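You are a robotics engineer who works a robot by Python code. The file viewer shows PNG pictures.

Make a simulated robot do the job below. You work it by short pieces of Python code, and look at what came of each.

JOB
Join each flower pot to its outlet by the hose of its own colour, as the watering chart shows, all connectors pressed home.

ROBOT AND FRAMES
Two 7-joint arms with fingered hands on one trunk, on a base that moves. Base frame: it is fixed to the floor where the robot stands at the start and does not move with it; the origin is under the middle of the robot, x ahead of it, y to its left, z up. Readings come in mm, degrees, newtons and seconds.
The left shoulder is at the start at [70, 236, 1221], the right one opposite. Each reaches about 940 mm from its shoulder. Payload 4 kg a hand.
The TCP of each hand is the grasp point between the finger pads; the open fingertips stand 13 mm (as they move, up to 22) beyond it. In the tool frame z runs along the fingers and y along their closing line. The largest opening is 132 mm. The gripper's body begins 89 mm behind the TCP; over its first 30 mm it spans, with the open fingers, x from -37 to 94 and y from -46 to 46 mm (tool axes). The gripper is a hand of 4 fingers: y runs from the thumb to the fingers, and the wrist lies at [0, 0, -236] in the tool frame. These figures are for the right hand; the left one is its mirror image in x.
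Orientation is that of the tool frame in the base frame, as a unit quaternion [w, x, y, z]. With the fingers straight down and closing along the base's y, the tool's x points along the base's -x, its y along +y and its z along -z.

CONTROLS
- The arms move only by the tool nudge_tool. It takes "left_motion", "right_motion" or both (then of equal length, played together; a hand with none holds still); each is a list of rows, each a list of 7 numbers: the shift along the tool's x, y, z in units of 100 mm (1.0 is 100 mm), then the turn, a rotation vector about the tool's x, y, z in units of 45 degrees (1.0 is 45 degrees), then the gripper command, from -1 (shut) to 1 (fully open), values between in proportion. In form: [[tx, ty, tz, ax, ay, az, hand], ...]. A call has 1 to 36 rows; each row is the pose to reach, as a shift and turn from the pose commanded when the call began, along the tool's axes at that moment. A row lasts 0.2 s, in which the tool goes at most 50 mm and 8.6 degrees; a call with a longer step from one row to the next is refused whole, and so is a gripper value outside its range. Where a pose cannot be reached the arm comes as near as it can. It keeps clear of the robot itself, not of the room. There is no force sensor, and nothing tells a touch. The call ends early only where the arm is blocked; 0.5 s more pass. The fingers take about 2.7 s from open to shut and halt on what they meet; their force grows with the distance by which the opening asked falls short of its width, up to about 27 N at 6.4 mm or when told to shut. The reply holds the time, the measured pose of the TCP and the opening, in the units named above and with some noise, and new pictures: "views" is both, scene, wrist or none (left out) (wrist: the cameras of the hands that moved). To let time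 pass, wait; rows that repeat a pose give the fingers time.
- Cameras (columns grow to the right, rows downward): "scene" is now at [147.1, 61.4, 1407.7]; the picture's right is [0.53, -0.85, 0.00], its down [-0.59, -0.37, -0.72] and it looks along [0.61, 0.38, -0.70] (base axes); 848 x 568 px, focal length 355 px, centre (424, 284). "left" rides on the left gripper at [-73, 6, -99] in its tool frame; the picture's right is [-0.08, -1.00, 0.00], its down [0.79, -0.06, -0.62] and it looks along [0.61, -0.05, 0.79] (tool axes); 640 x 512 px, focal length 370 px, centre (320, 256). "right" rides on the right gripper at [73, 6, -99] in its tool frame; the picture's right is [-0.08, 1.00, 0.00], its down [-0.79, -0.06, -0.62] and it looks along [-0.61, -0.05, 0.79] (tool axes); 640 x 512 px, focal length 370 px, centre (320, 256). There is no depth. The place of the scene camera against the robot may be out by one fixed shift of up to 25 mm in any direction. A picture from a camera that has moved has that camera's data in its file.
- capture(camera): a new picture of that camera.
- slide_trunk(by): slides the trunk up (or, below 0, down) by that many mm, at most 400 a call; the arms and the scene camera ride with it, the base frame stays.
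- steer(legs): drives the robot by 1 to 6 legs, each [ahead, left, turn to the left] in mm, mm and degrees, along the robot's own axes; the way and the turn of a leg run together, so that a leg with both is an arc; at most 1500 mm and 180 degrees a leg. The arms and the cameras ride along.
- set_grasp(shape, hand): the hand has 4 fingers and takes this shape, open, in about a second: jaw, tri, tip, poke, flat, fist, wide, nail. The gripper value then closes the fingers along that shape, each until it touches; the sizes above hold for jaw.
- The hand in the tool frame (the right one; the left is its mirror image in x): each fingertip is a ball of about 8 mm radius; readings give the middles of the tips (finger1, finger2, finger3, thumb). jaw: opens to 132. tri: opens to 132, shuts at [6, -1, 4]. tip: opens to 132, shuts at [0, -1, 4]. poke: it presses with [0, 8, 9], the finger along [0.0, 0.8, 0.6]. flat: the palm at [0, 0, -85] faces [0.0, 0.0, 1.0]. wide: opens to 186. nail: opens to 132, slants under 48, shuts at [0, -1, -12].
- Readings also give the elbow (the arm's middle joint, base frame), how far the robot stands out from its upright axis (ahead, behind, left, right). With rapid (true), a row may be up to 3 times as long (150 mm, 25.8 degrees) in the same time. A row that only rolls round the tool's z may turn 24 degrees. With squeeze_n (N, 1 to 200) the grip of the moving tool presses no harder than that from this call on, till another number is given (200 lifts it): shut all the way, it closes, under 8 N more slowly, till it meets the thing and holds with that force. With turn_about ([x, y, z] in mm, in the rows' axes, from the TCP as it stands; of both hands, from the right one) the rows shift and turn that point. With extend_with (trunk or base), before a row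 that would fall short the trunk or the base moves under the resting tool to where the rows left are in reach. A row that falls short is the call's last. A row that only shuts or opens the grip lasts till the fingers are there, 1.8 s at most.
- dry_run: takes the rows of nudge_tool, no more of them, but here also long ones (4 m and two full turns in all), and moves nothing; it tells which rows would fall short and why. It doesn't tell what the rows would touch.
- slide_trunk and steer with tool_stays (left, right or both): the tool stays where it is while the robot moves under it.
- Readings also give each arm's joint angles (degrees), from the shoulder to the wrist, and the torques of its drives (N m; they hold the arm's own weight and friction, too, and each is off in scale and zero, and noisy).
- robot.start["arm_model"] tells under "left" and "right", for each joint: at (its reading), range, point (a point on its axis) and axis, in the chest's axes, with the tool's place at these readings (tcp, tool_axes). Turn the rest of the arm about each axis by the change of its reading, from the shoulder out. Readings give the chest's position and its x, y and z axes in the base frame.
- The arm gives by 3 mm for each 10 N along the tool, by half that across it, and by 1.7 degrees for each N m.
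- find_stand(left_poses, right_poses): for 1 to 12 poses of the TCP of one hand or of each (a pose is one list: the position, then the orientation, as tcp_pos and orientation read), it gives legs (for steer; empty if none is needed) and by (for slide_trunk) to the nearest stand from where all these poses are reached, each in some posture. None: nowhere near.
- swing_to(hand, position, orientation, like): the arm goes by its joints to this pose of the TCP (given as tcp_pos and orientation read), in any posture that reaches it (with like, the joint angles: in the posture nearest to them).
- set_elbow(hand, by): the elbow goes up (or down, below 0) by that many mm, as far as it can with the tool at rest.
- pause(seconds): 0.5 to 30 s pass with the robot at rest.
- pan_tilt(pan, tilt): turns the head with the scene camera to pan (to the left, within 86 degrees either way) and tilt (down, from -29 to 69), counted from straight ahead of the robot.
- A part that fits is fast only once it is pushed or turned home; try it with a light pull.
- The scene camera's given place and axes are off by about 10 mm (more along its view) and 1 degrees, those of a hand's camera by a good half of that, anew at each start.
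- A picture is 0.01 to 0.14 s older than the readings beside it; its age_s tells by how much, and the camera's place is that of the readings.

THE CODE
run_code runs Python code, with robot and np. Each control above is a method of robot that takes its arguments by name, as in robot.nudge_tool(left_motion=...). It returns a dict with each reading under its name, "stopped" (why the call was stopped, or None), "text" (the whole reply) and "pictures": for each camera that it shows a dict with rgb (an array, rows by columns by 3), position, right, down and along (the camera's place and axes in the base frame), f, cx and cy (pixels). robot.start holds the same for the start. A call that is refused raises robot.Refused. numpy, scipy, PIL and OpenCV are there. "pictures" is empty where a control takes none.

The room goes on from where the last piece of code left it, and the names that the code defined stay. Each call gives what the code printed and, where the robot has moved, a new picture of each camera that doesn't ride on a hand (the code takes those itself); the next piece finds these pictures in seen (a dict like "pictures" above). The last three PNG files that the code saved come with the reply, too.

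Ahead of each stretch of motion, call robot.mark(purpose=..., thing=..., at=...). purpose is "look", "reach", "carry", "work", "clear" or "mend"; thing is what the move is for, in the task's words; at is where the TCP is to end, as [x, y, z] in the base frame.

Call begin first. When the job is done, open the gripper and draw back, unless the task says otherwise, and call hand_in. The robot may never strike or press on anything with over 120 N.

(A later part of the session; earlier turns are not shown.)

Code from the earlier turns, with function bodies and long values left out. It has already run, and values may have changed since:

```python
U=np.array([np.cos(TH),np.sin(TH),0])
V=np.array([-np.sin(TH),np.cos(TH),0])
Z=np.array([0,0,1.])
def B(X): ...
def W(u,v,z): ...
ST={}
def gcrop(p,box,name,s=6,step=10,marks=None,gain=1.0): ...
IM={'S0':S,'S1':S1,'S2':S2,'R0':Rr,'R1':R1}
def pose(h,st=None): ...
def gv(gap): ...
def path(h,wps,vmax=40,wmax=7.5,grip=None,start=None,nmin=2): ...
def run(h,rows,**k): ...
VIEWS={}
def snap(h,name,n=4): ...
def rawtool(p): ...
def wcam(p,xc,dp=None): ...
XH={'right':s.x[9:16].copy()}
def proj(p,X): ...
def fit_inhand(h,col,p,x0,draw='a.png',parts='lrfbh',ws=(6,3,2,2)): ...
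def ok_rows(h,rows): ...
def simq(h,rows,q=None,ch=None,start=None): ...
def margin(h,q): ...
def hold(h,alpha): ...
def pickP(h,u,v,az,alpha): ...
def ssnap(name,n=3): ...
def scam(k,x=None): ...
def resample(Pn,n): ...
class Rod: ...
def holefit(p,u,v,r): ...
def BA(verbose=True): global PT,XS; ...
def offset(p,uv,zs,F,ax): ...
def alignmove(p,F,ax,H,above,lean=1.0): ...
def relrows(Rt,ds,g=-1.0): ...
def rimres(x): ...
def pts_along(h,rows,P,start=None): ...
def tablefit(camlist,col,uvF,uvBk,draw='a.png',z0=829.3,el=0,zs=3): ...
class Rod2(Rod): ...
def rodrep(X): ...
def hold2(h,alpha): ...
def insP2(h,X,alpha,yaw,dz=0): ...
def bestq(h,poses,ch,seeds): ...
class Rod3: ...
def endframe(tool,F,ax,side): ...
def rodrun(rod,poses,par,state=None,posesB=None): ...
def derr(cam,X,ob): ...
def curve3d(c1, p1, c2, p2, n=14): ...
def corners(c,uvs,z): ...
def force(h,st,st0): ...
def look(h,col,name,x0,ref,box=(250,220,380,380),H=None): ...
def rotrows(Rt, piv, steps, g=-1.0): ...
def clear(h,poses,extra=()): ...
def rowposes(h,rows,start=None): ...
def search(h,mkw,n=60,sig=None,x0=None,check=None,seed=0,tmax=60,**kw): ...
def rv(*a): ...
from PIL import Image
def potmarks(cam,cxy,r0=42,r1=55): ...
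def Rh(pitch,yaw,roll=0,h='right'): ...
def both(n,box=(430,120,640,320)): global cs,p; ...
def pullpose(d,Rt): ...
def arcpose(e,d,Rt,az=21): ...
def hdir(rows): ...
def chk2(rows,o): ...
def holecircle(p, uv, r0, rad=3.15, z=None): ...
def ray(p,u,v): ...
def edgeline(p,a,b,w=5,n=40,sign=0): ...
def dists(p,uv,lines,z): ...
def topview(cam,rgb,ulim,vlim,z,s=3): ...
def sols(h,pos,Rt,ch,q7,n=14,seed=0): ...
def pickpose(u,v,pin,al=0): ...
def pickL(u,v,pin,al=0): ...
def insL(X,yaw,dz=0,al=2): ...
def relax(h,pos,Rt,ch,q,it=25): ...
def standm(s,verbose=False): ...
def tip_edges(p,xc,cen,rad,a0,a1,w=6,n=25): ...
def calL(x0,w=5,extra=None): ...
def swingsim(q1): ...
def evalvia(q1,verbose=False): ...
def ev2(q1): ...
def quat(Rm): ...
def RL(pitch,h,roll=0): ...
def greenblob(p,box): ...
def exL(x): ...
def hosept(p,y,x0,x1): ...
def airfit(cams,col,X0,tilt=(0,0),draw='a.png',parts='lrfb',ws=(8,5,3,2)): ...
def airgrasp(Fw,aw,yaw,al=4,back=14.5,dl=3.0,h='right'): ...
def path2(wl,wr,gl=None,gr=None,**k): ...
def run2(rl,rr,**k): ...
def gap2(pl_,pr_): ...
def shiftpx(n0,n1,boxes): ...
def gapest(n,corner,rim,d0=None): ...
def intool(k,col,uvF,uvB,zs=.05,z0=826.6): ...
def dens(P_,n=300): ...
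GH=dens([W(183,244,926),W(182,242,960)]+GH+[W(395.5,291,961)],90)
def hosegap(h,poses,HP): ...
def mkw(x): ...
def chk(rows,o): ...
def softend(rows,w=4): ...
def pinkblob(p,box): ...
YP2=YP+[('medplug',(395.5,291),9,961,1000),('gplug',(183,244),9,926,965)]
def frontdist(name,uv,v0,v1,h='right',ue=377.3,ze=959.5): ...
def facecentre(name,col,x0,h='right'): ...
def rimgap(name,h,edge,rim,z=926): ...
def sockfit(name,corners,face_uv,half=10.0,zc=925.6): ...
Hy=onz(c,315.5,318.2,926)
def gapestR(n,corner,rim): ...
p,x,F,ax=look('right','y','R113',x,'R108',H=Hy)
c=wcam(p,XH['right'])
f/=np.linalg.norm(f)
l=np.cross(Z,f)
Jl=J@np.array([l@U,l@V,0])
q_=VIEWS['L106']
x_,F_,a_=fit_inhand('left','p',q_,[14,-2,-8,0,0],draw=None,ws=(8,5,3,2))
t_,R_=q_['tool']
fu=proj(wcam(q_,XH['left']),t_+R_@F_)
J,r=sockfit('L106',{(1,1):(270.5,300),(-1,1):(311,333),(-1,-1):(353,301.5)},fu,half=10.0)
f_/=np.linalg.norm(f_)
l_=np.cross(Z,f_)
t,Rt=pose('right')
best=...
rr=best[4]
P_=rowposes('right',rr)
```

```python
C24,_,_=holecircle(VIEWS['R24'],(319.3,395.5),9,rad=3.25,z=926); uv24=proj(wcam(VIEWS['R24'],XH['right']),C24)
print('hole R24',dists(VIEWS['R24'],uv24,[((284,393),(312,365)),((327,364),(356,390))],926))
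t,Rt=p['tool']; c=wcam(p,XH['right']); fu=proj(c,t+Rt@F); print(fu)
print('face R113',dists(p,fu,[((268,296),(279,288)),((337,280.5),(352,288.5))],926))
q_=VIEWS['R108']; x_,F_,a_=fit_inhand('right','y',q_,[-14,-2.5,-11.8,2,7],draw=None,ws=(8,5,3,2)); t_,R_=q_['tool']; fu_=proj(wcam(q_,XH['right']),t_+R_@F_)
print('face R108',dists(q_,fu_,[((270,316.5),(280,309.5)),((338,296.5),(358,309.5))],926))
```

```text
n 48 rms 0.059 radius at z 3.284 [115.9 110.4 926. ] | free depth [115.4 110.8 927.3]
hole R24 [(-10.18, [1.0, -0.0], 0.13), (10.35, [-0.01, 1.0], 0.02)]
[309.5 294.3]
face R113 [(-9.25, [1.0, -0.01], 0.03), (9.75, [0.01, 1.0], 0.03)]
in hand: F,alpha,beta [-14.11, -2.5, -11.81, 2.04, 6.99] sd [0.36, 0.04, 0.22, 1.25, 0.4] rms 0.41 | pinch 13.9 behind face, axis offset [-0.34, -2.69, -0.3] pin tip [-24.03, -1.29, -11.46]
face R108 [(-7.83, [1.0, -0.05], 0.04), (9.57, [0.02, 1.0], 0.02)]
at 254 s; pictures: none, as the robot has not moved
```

```python
def fc(name,h,col,x0):
    q_=VIEWS[name]; x_,F_,a_=fit_inhand(h,col,q_,x0,draw=None,ws=(8,5,3,2)); t_,R_=q_['tool']; return proj(wcam(q_,XH[h]),t_+R_@F_)
print('pink hole',dists(VIEWS['L102'],(309,336.6),[((273,333),(295,317.5)),((323,318.5),(344,334))],926))
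print('pink face',dists(VIEWS['L106'],fc('L106','left','p',[14,-2,-8,0,0]),[((272,295.5),(286,287.5)),((339,290),(351,298))],926))
print('green hole',dists(VIEWS['L73'],(304.7,326.8),[((269,323.5),(292,308.5)),((323,313.5),(340,326.5))],926))
print('green face',dists(VIEWS['L85'],fc('L85','left','g',[12,-3,-6,0,0]),[((274,284),(288,276.5)),((341,279),(353,286.5))],926))
im=Image.new('RGB',(1400,1000))
for i,(k,b) in enumerate([('L106',(260,265,360,345)),('L85',(260,255,360,335)),('R113',(260,265,360,345))]): im.paste(gcrop(VIEWS[k],b,None,6,gain=1.2),((i%2)*700,(i//2)*500))
im.save('a.png')
```

```text
pink hole [(-9.9, [0.97, 0.23], 0.15), (9.91, [-0.2, 0.98], 0.02)]
in hand: F,alpha,beta [14.05, -2.46, -8.85, -0.08, -0.02] sd [0.41, 0.05, 0.27, 1.34, 0.2] rms 0.31 | pinch 14.0 behind face, axis offset [0.0, -0.95, 3.16] pin tip [24.05, -2.46, -8.87]
pink face [(-8.82, [0.98, 0.2], 0.02), (9.64, [-0.21, 0.98], 0.03)]
green hole [(-9.89, [1.0, 0.03], 0.04), (9.87, [-0.01, 1.0], 0.02)]
in hand: F,alpha,beta [10.7, -2.98, -6.45, 3.34, -0.17] sd [0.3, 0.04, 0.22, 0.96, 0.15] rms 0.15 | pinch 11.0 behind face, axis offset [-0.29, -1.45, 4.91] pin tip [20.68, -3.01, -5.87]
green face [(-9.34, [1.0, 0.02], 0.1), (9.35, [-0.02, 1.0], 0.02)]
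at 254 s; pictures: a.png
```

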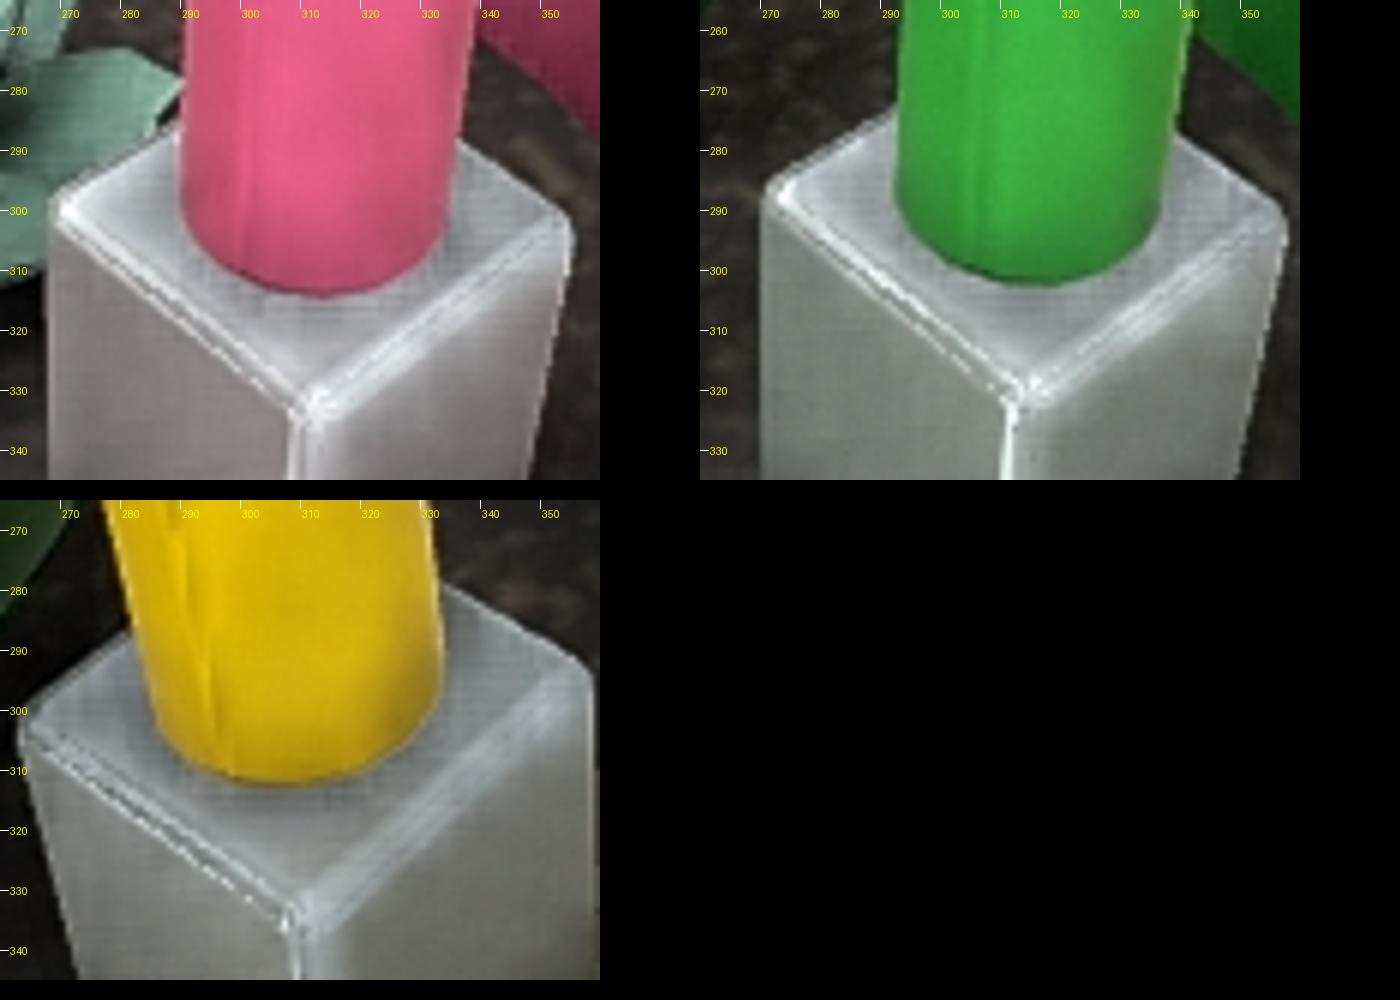

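```python
robot.mark(purpose='clear',thing='yellow hose connector in the yellow pot socket',at=[float(v) for v in W(*best[1])])
run('right',rr)
pl=snap('left','L114',3); pl['tool']=rawtool(pl); pr=snap('right','R114',3); pr['tool']=rawtool(pr)
gcrop(pl,(210,0,640,350),'a.png',2.6,step=20,gain=1.15); Image.fromarray(pr['rgb']).save('b.png')
cs=ssnap('S114',3); print(list(IM.keys())[:12]); print(B(ST['left_elbow']),ST['left_finger_gap'],ST['right_finger_gap'])
```

```text
t 256.2 stopped None tcp [  30.5  171.1 1059.8] z [0.848, -0.488, -0.207] gap 33.9 
 q [117.7, 83.5, -89.5, 129.2, -62.2, -44.9, -135.8] elbow [-466.5  154.8 1055.1] chest [-443.3  743.1 1024.2] 
 tips [[23.5, 103.1, -13.3], [1.0, 24.6, -11.2], [-23.3, 101.5, -11.6], [-0.1, -27.7, -12.2]] 
 tau [9.52, -5.61, 9.25, -3.18, 1.3, -0.64, -0.16]
['S0', 'S1', 'S2', 'R0', 'R1', 'S8', 'S9', 'S11', 'S17', 'S19', 'S20', 'S21']
[  4.1 901.1 895.9] 34.7 33.9
at 256 s; pictures: scene, a.png, b.png
```

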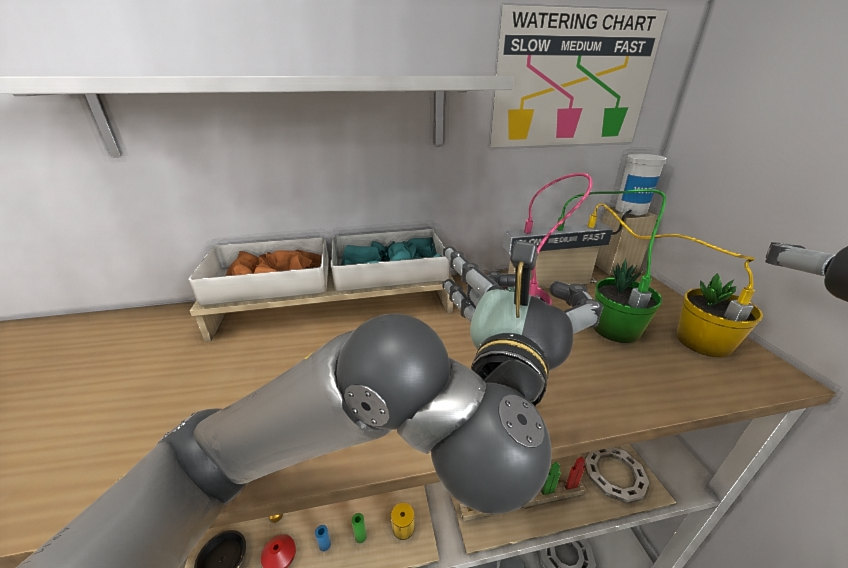

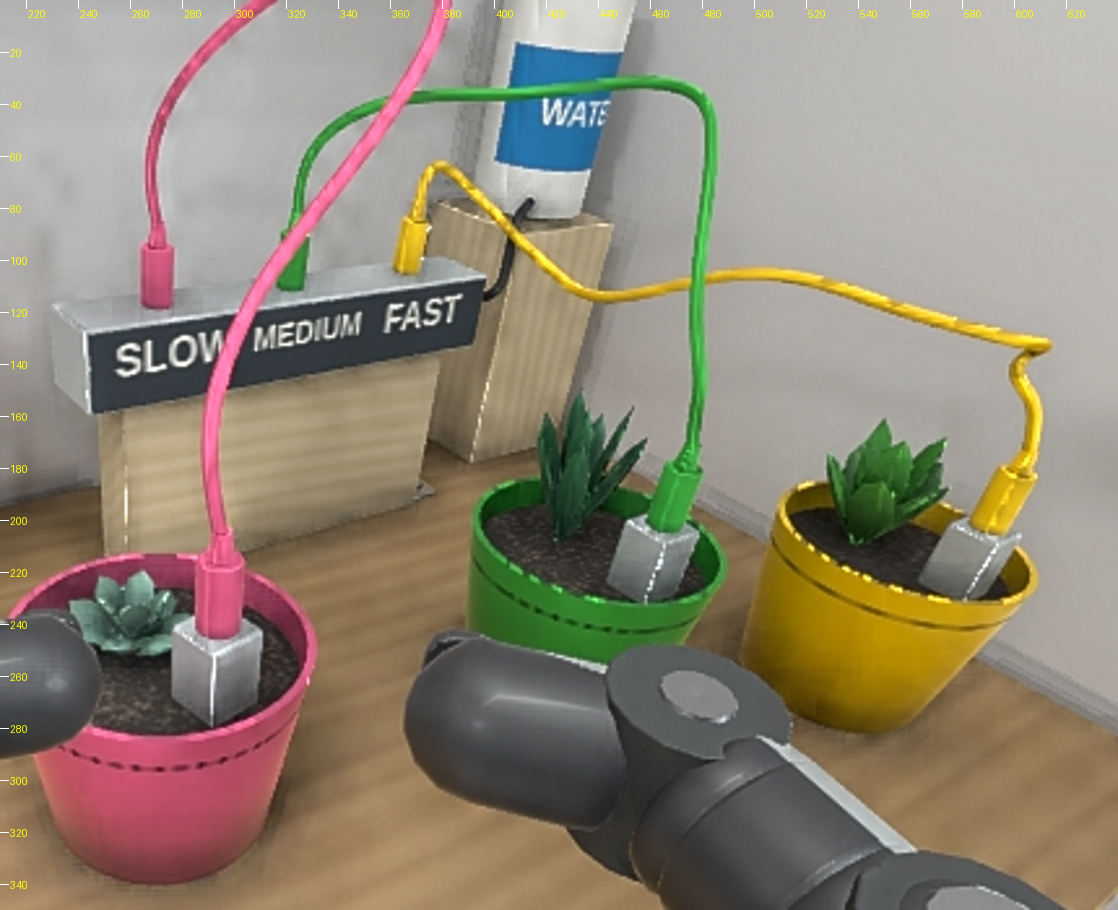

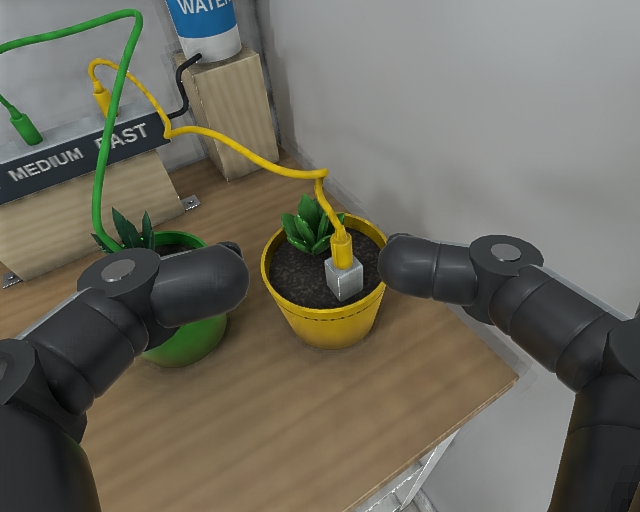

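```python
im=Image.new('RGB',(1400,1000))
im.paste(gcrop(VIEWS['L106'],(235,0,445,75),None,6.6,step=20,gain=1.2),(0,0))
im.paste(gcrop(VIEWS['L114'],(245,70,395,130),None,9.3,step=20,gain=1.2).crop((0,0,1395,500)),(0,500)); im.save('a.png')
gcrop(IM['S114'],(485,0,675,155),'b.png',5,step=50)
c=wcam(VIEWS['L106'],XH['left']); c['rgb']=VIEWS['L106']['rgb']
c2=wcam(VIEWS['L114'],XH['left']); c2['rgb']=VIEWS['L114']['rgb']
for col,X0 in [('p',W(395.2,365,961.3)),('g',W(395.5,291,961.3)),('y',W(395.8,216,961.3))]:
    for cc in (c,c2):
        try:
            Fw,aw=airfit([cc],col,X0,draw=None); o_,d_=ray(cc,*proj(cc,Fw)); s_=((X0-o_)[:2]@d_[:2])/(d_[:2]@d_[:2]); print('  ',col,'face height at the hole',round((o_+d_*s_)[2],1))
        except Exception as e: print(col,e)
```

```text
face [391.8, 365.5, 960.9, 1.2, 0.9] sd [1.84, 0.92, 0.22, 1.66, 0.91] rms 0.15
   p face height at the hole 960.4
face [394.0, 365.3, 962.9, 14.9, -6.7] sd [4.07, 2.11, 1.86, 4.15, 2.37] rms 0.12
   p face height at the hole 962.5
face [398.3, 286.8, 960.2, 2.3, 0.5] sd [2.04, 1.6, 0.25, 1.64, 1.33] rms 0.11
   g face height at the hole 960.9
face [566.0, 170.9, 897.2, 8.4, 12.7] sd [13.31, 9.78, 4.15, 8.85, 7.65] rms 0.63
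   g face height at the hole 960.7
face [402.0, 207.4, 960.4, 5.4, -0.7] sd [2.19, 2.34, 0.25, 1.76, 1.91] rms 0.13
   y face height at the hole 961.7
face [418.9, 194.4, 954.5, 10.2, -5.2] sd [4.58, 4.06, 2.09, 5.8, 5.35] rms 0.27
   y face height at the hole 963.1
at 256 s; pictures: a.png, b.png
```

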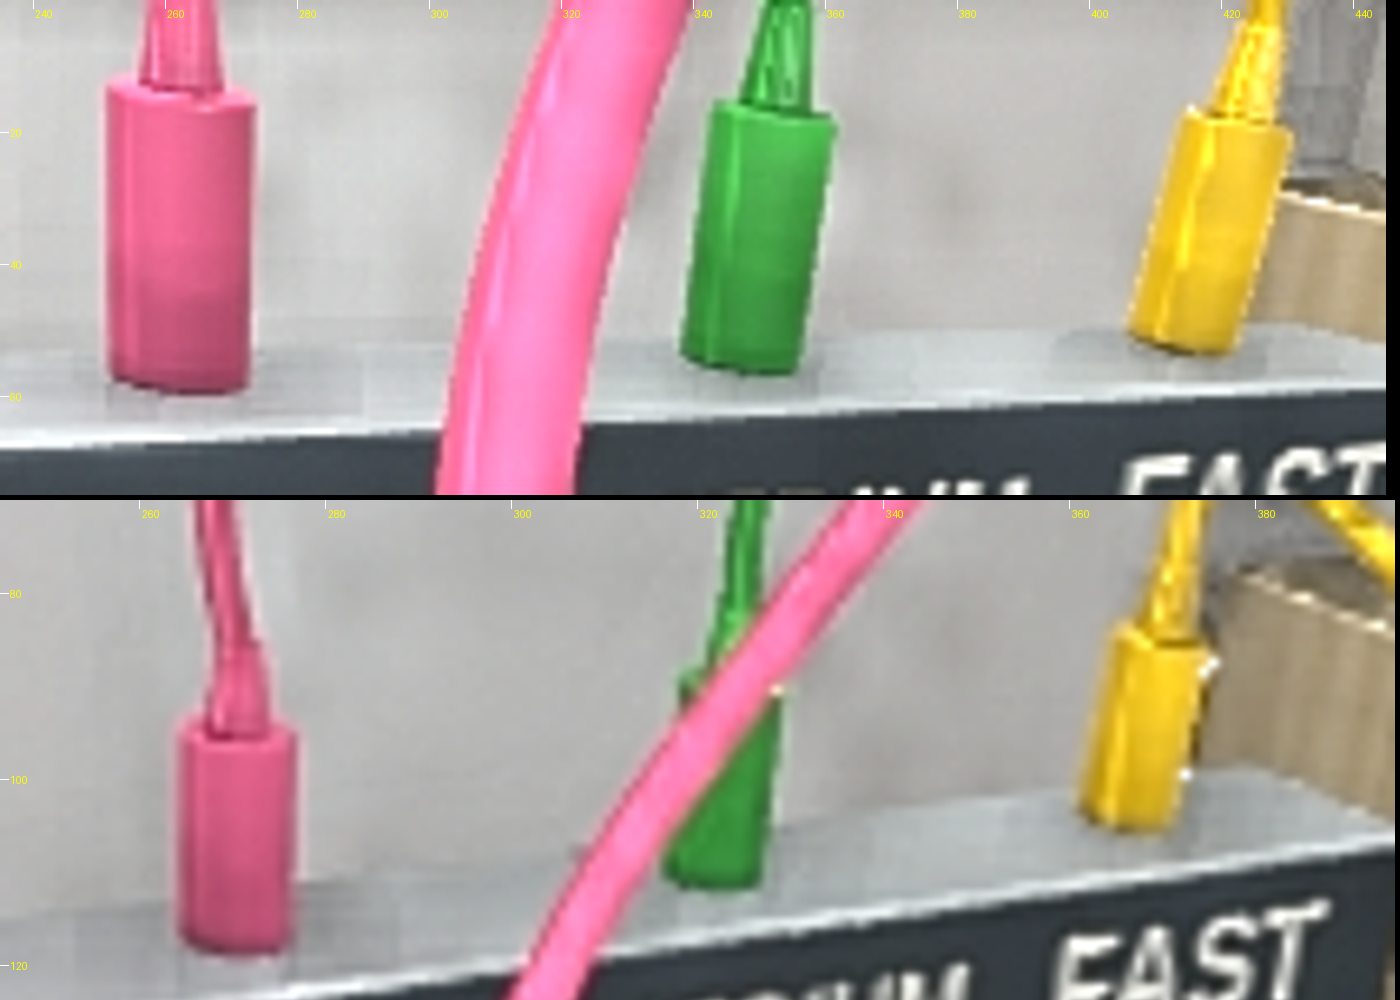

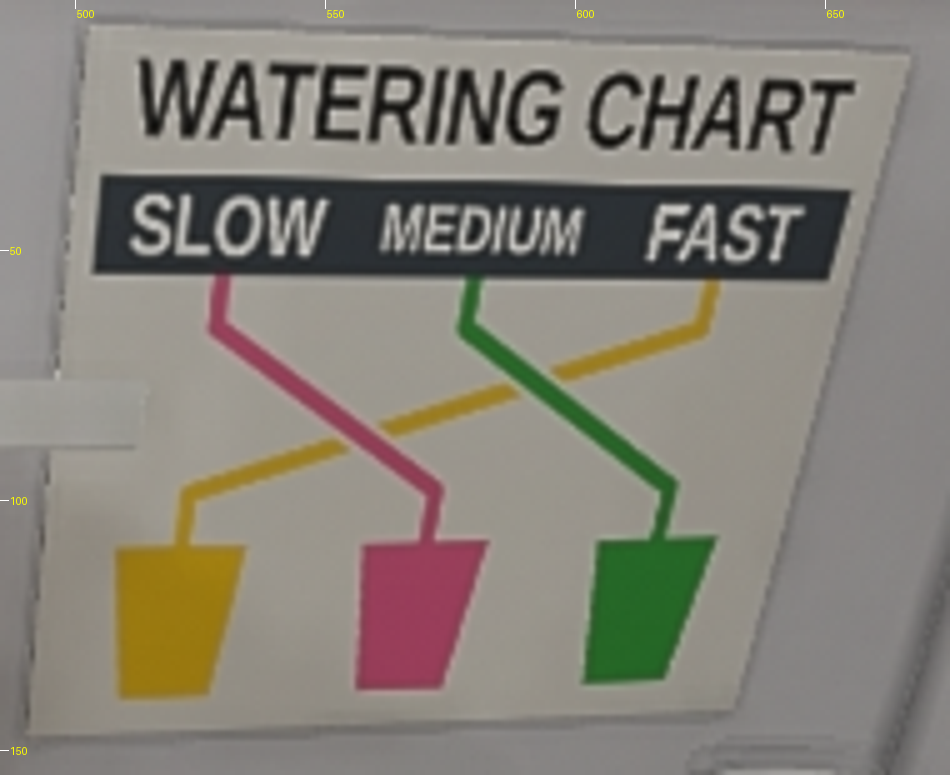

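```python
q_=VIEWS['R100']; c=wcam(q_,XH['right']); c['rgb']=q_['rgb']
Fy,ay=airfit([c],'y',W(395.5,216,961.3),draw=None); print('R100 yellow',dists(q_,proj(c,Fy),[((590,115),(608,118)),((505,140),(535,120))],961.3))
q_=VIEWS['R71']; c=wcam(q_,XH['right']); c['rgb']=q_['rgb']
Fy,ay=airfit([c],'y',W(395.5,216,961.3),draw='a.png'); print('R71 yellow',dists(q_,proj(c,Fy),[((522,163.5),(562,177.5)),((400,209),(455,181))],961.3))
for k in ['R44','R45','R46','R47','R48','R49','R50','R51','R52','R38','R39','R40','R41','R42','R43']:
    v=VIEWS[k]
    if 'tool' in v:
        cc=wcam(v,XH['right']); X=W(396.5,215.8,961.3); print(k,v['st']['t'],B(v['tool'][0]),np.round(proj(cc,X)),v['st']['right_finger_gap'])
```

```text
face [397.1, 216.2, 961.5, 1.4, 3.1] sd [0.26, 0.77, 0.22, 0.64, 1.81] rms 0.15
R100 yellow [(39.38, [0.01, 1.0], 0.65), (-16.82, [1.0, 0.01], 0.12)]
face [396.1, 215.7, 962.4, 2.6, 1.7] sd [0.16, 0.25, 0.19, 0.83, 1.37] rms 0.18
R71 yellow [(40.41, [-0.01, 1.0], 0.06), (-16.63, [1.0, 0.03], 0.13)]
R44 108.9 [405.7 205.  987.3] [317. 339.] 6.3
R45 110.4 [402.5 207.1 980.9] [314. 316.] 5.4
R46 112.1 [400.8 210.2 975.7] [315. 298.] 3.8
R47 113.0 [401.6 210.  973.9] [316. 296.] 4.5
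R48 113.7 [401.7 210.2 973.7] [316. 296.] 4.4
R49 114.7 [402.  209.7 974.3] [315. 298.] 4.4
R50 115.1 [402.1 209.7 974.6] [316. 299.] 4.5
R51 116.6 [402.  208.8 978.6] [314. 309.] 37.5
R52 119.5 [ 138.   362.8 1029.4] [413. 118.] 37.2
R38 95.9 [ -68.9  163.1 1116.5] [307. 176.] 6.7
R39 97.5 [ -31.4  146.8 1197.1] [250. 152.] 6.6
R40 99.7 [ -24.4  147.  1225.6] [255. 170.] 6.1
R41 101.4 [  37.4  144.7 1266.8] [249. 286.] 6.1
R42 103.1 [  60.3  144.  1290.7] [233. 319.] 6.3
R43 107.1 [ 408.1  202.9 1011.9] [324. 386.] 6.3
at 256 s; pictures: a.png
```

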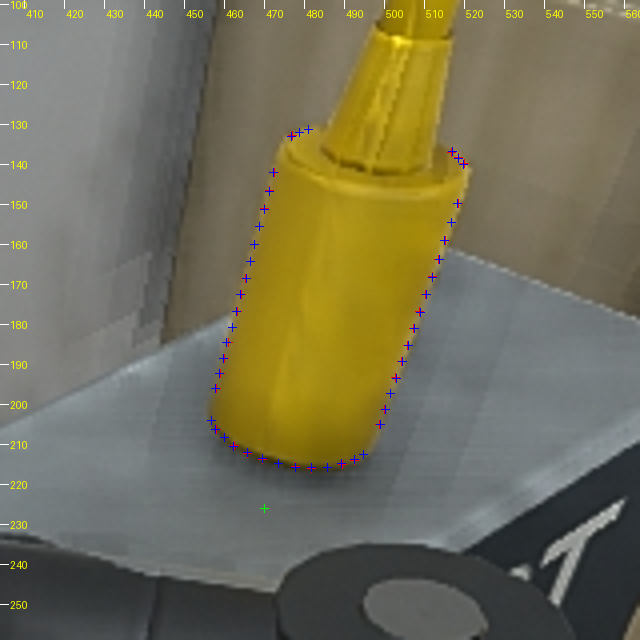

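```python
q_=VIEWS['R43']; c=wcam(q_,XH['right']); Image.fromarray(q_['rgb']).save('a.png')
C43,_,_=holecircle(q_,tuple(holefit(q_,324,386,12)[:2]),8.5,rad=3.28,z=961.3); uv43=proj(c,C43)
Cb=B(C43); L_end=[tuple(proj(c,W(u,Cb[1]-40.5,961.3))) for u in (383,397)]; L_back=[tuple(proj(c,W(Cb[0]+17.3,v,961.3))) for v in (Cb[1]+22,Cb[1]+2)]
print(np.round(L_end),np.round(L_back)); print(dists(q_,uv43,[tuple(L_end),tuple(L_back)],961.3))
gcrop(q_,(180,260,480,460),'b.png',3,step=20,marks=L_end+L_back,gain=1.4)
```

```text
n 48 rms 0.057 radius at z 3.263 [396.6 215.  961.3] | free depth [396.8 214.8 960.7]
[[427. 338.]
 [398. 318.]] [[247. 393.]
 [291. 358.]]
[(41.44, [0.13, 0.99], 1.18), (-17.65, [1.0, 0.02], 0.07)]
at 256 s; pictures: a.png, b.png
```

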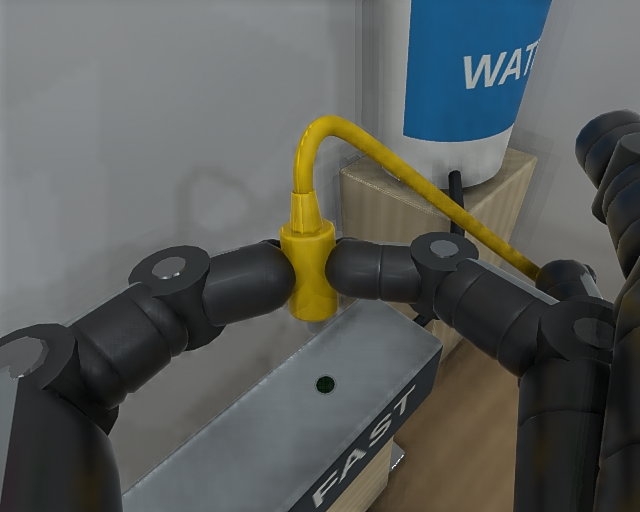

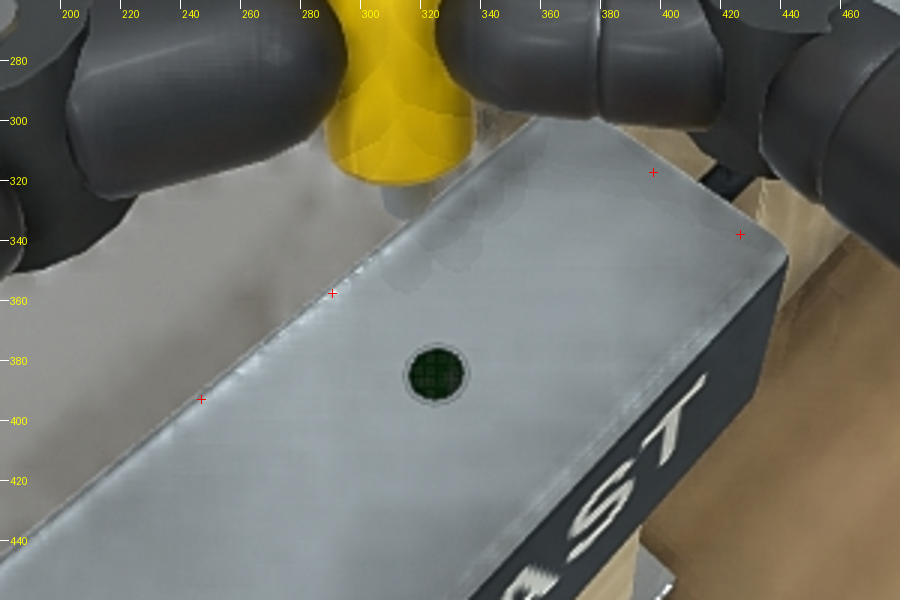

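Request:
hand_in()

```text
Handed in.
```

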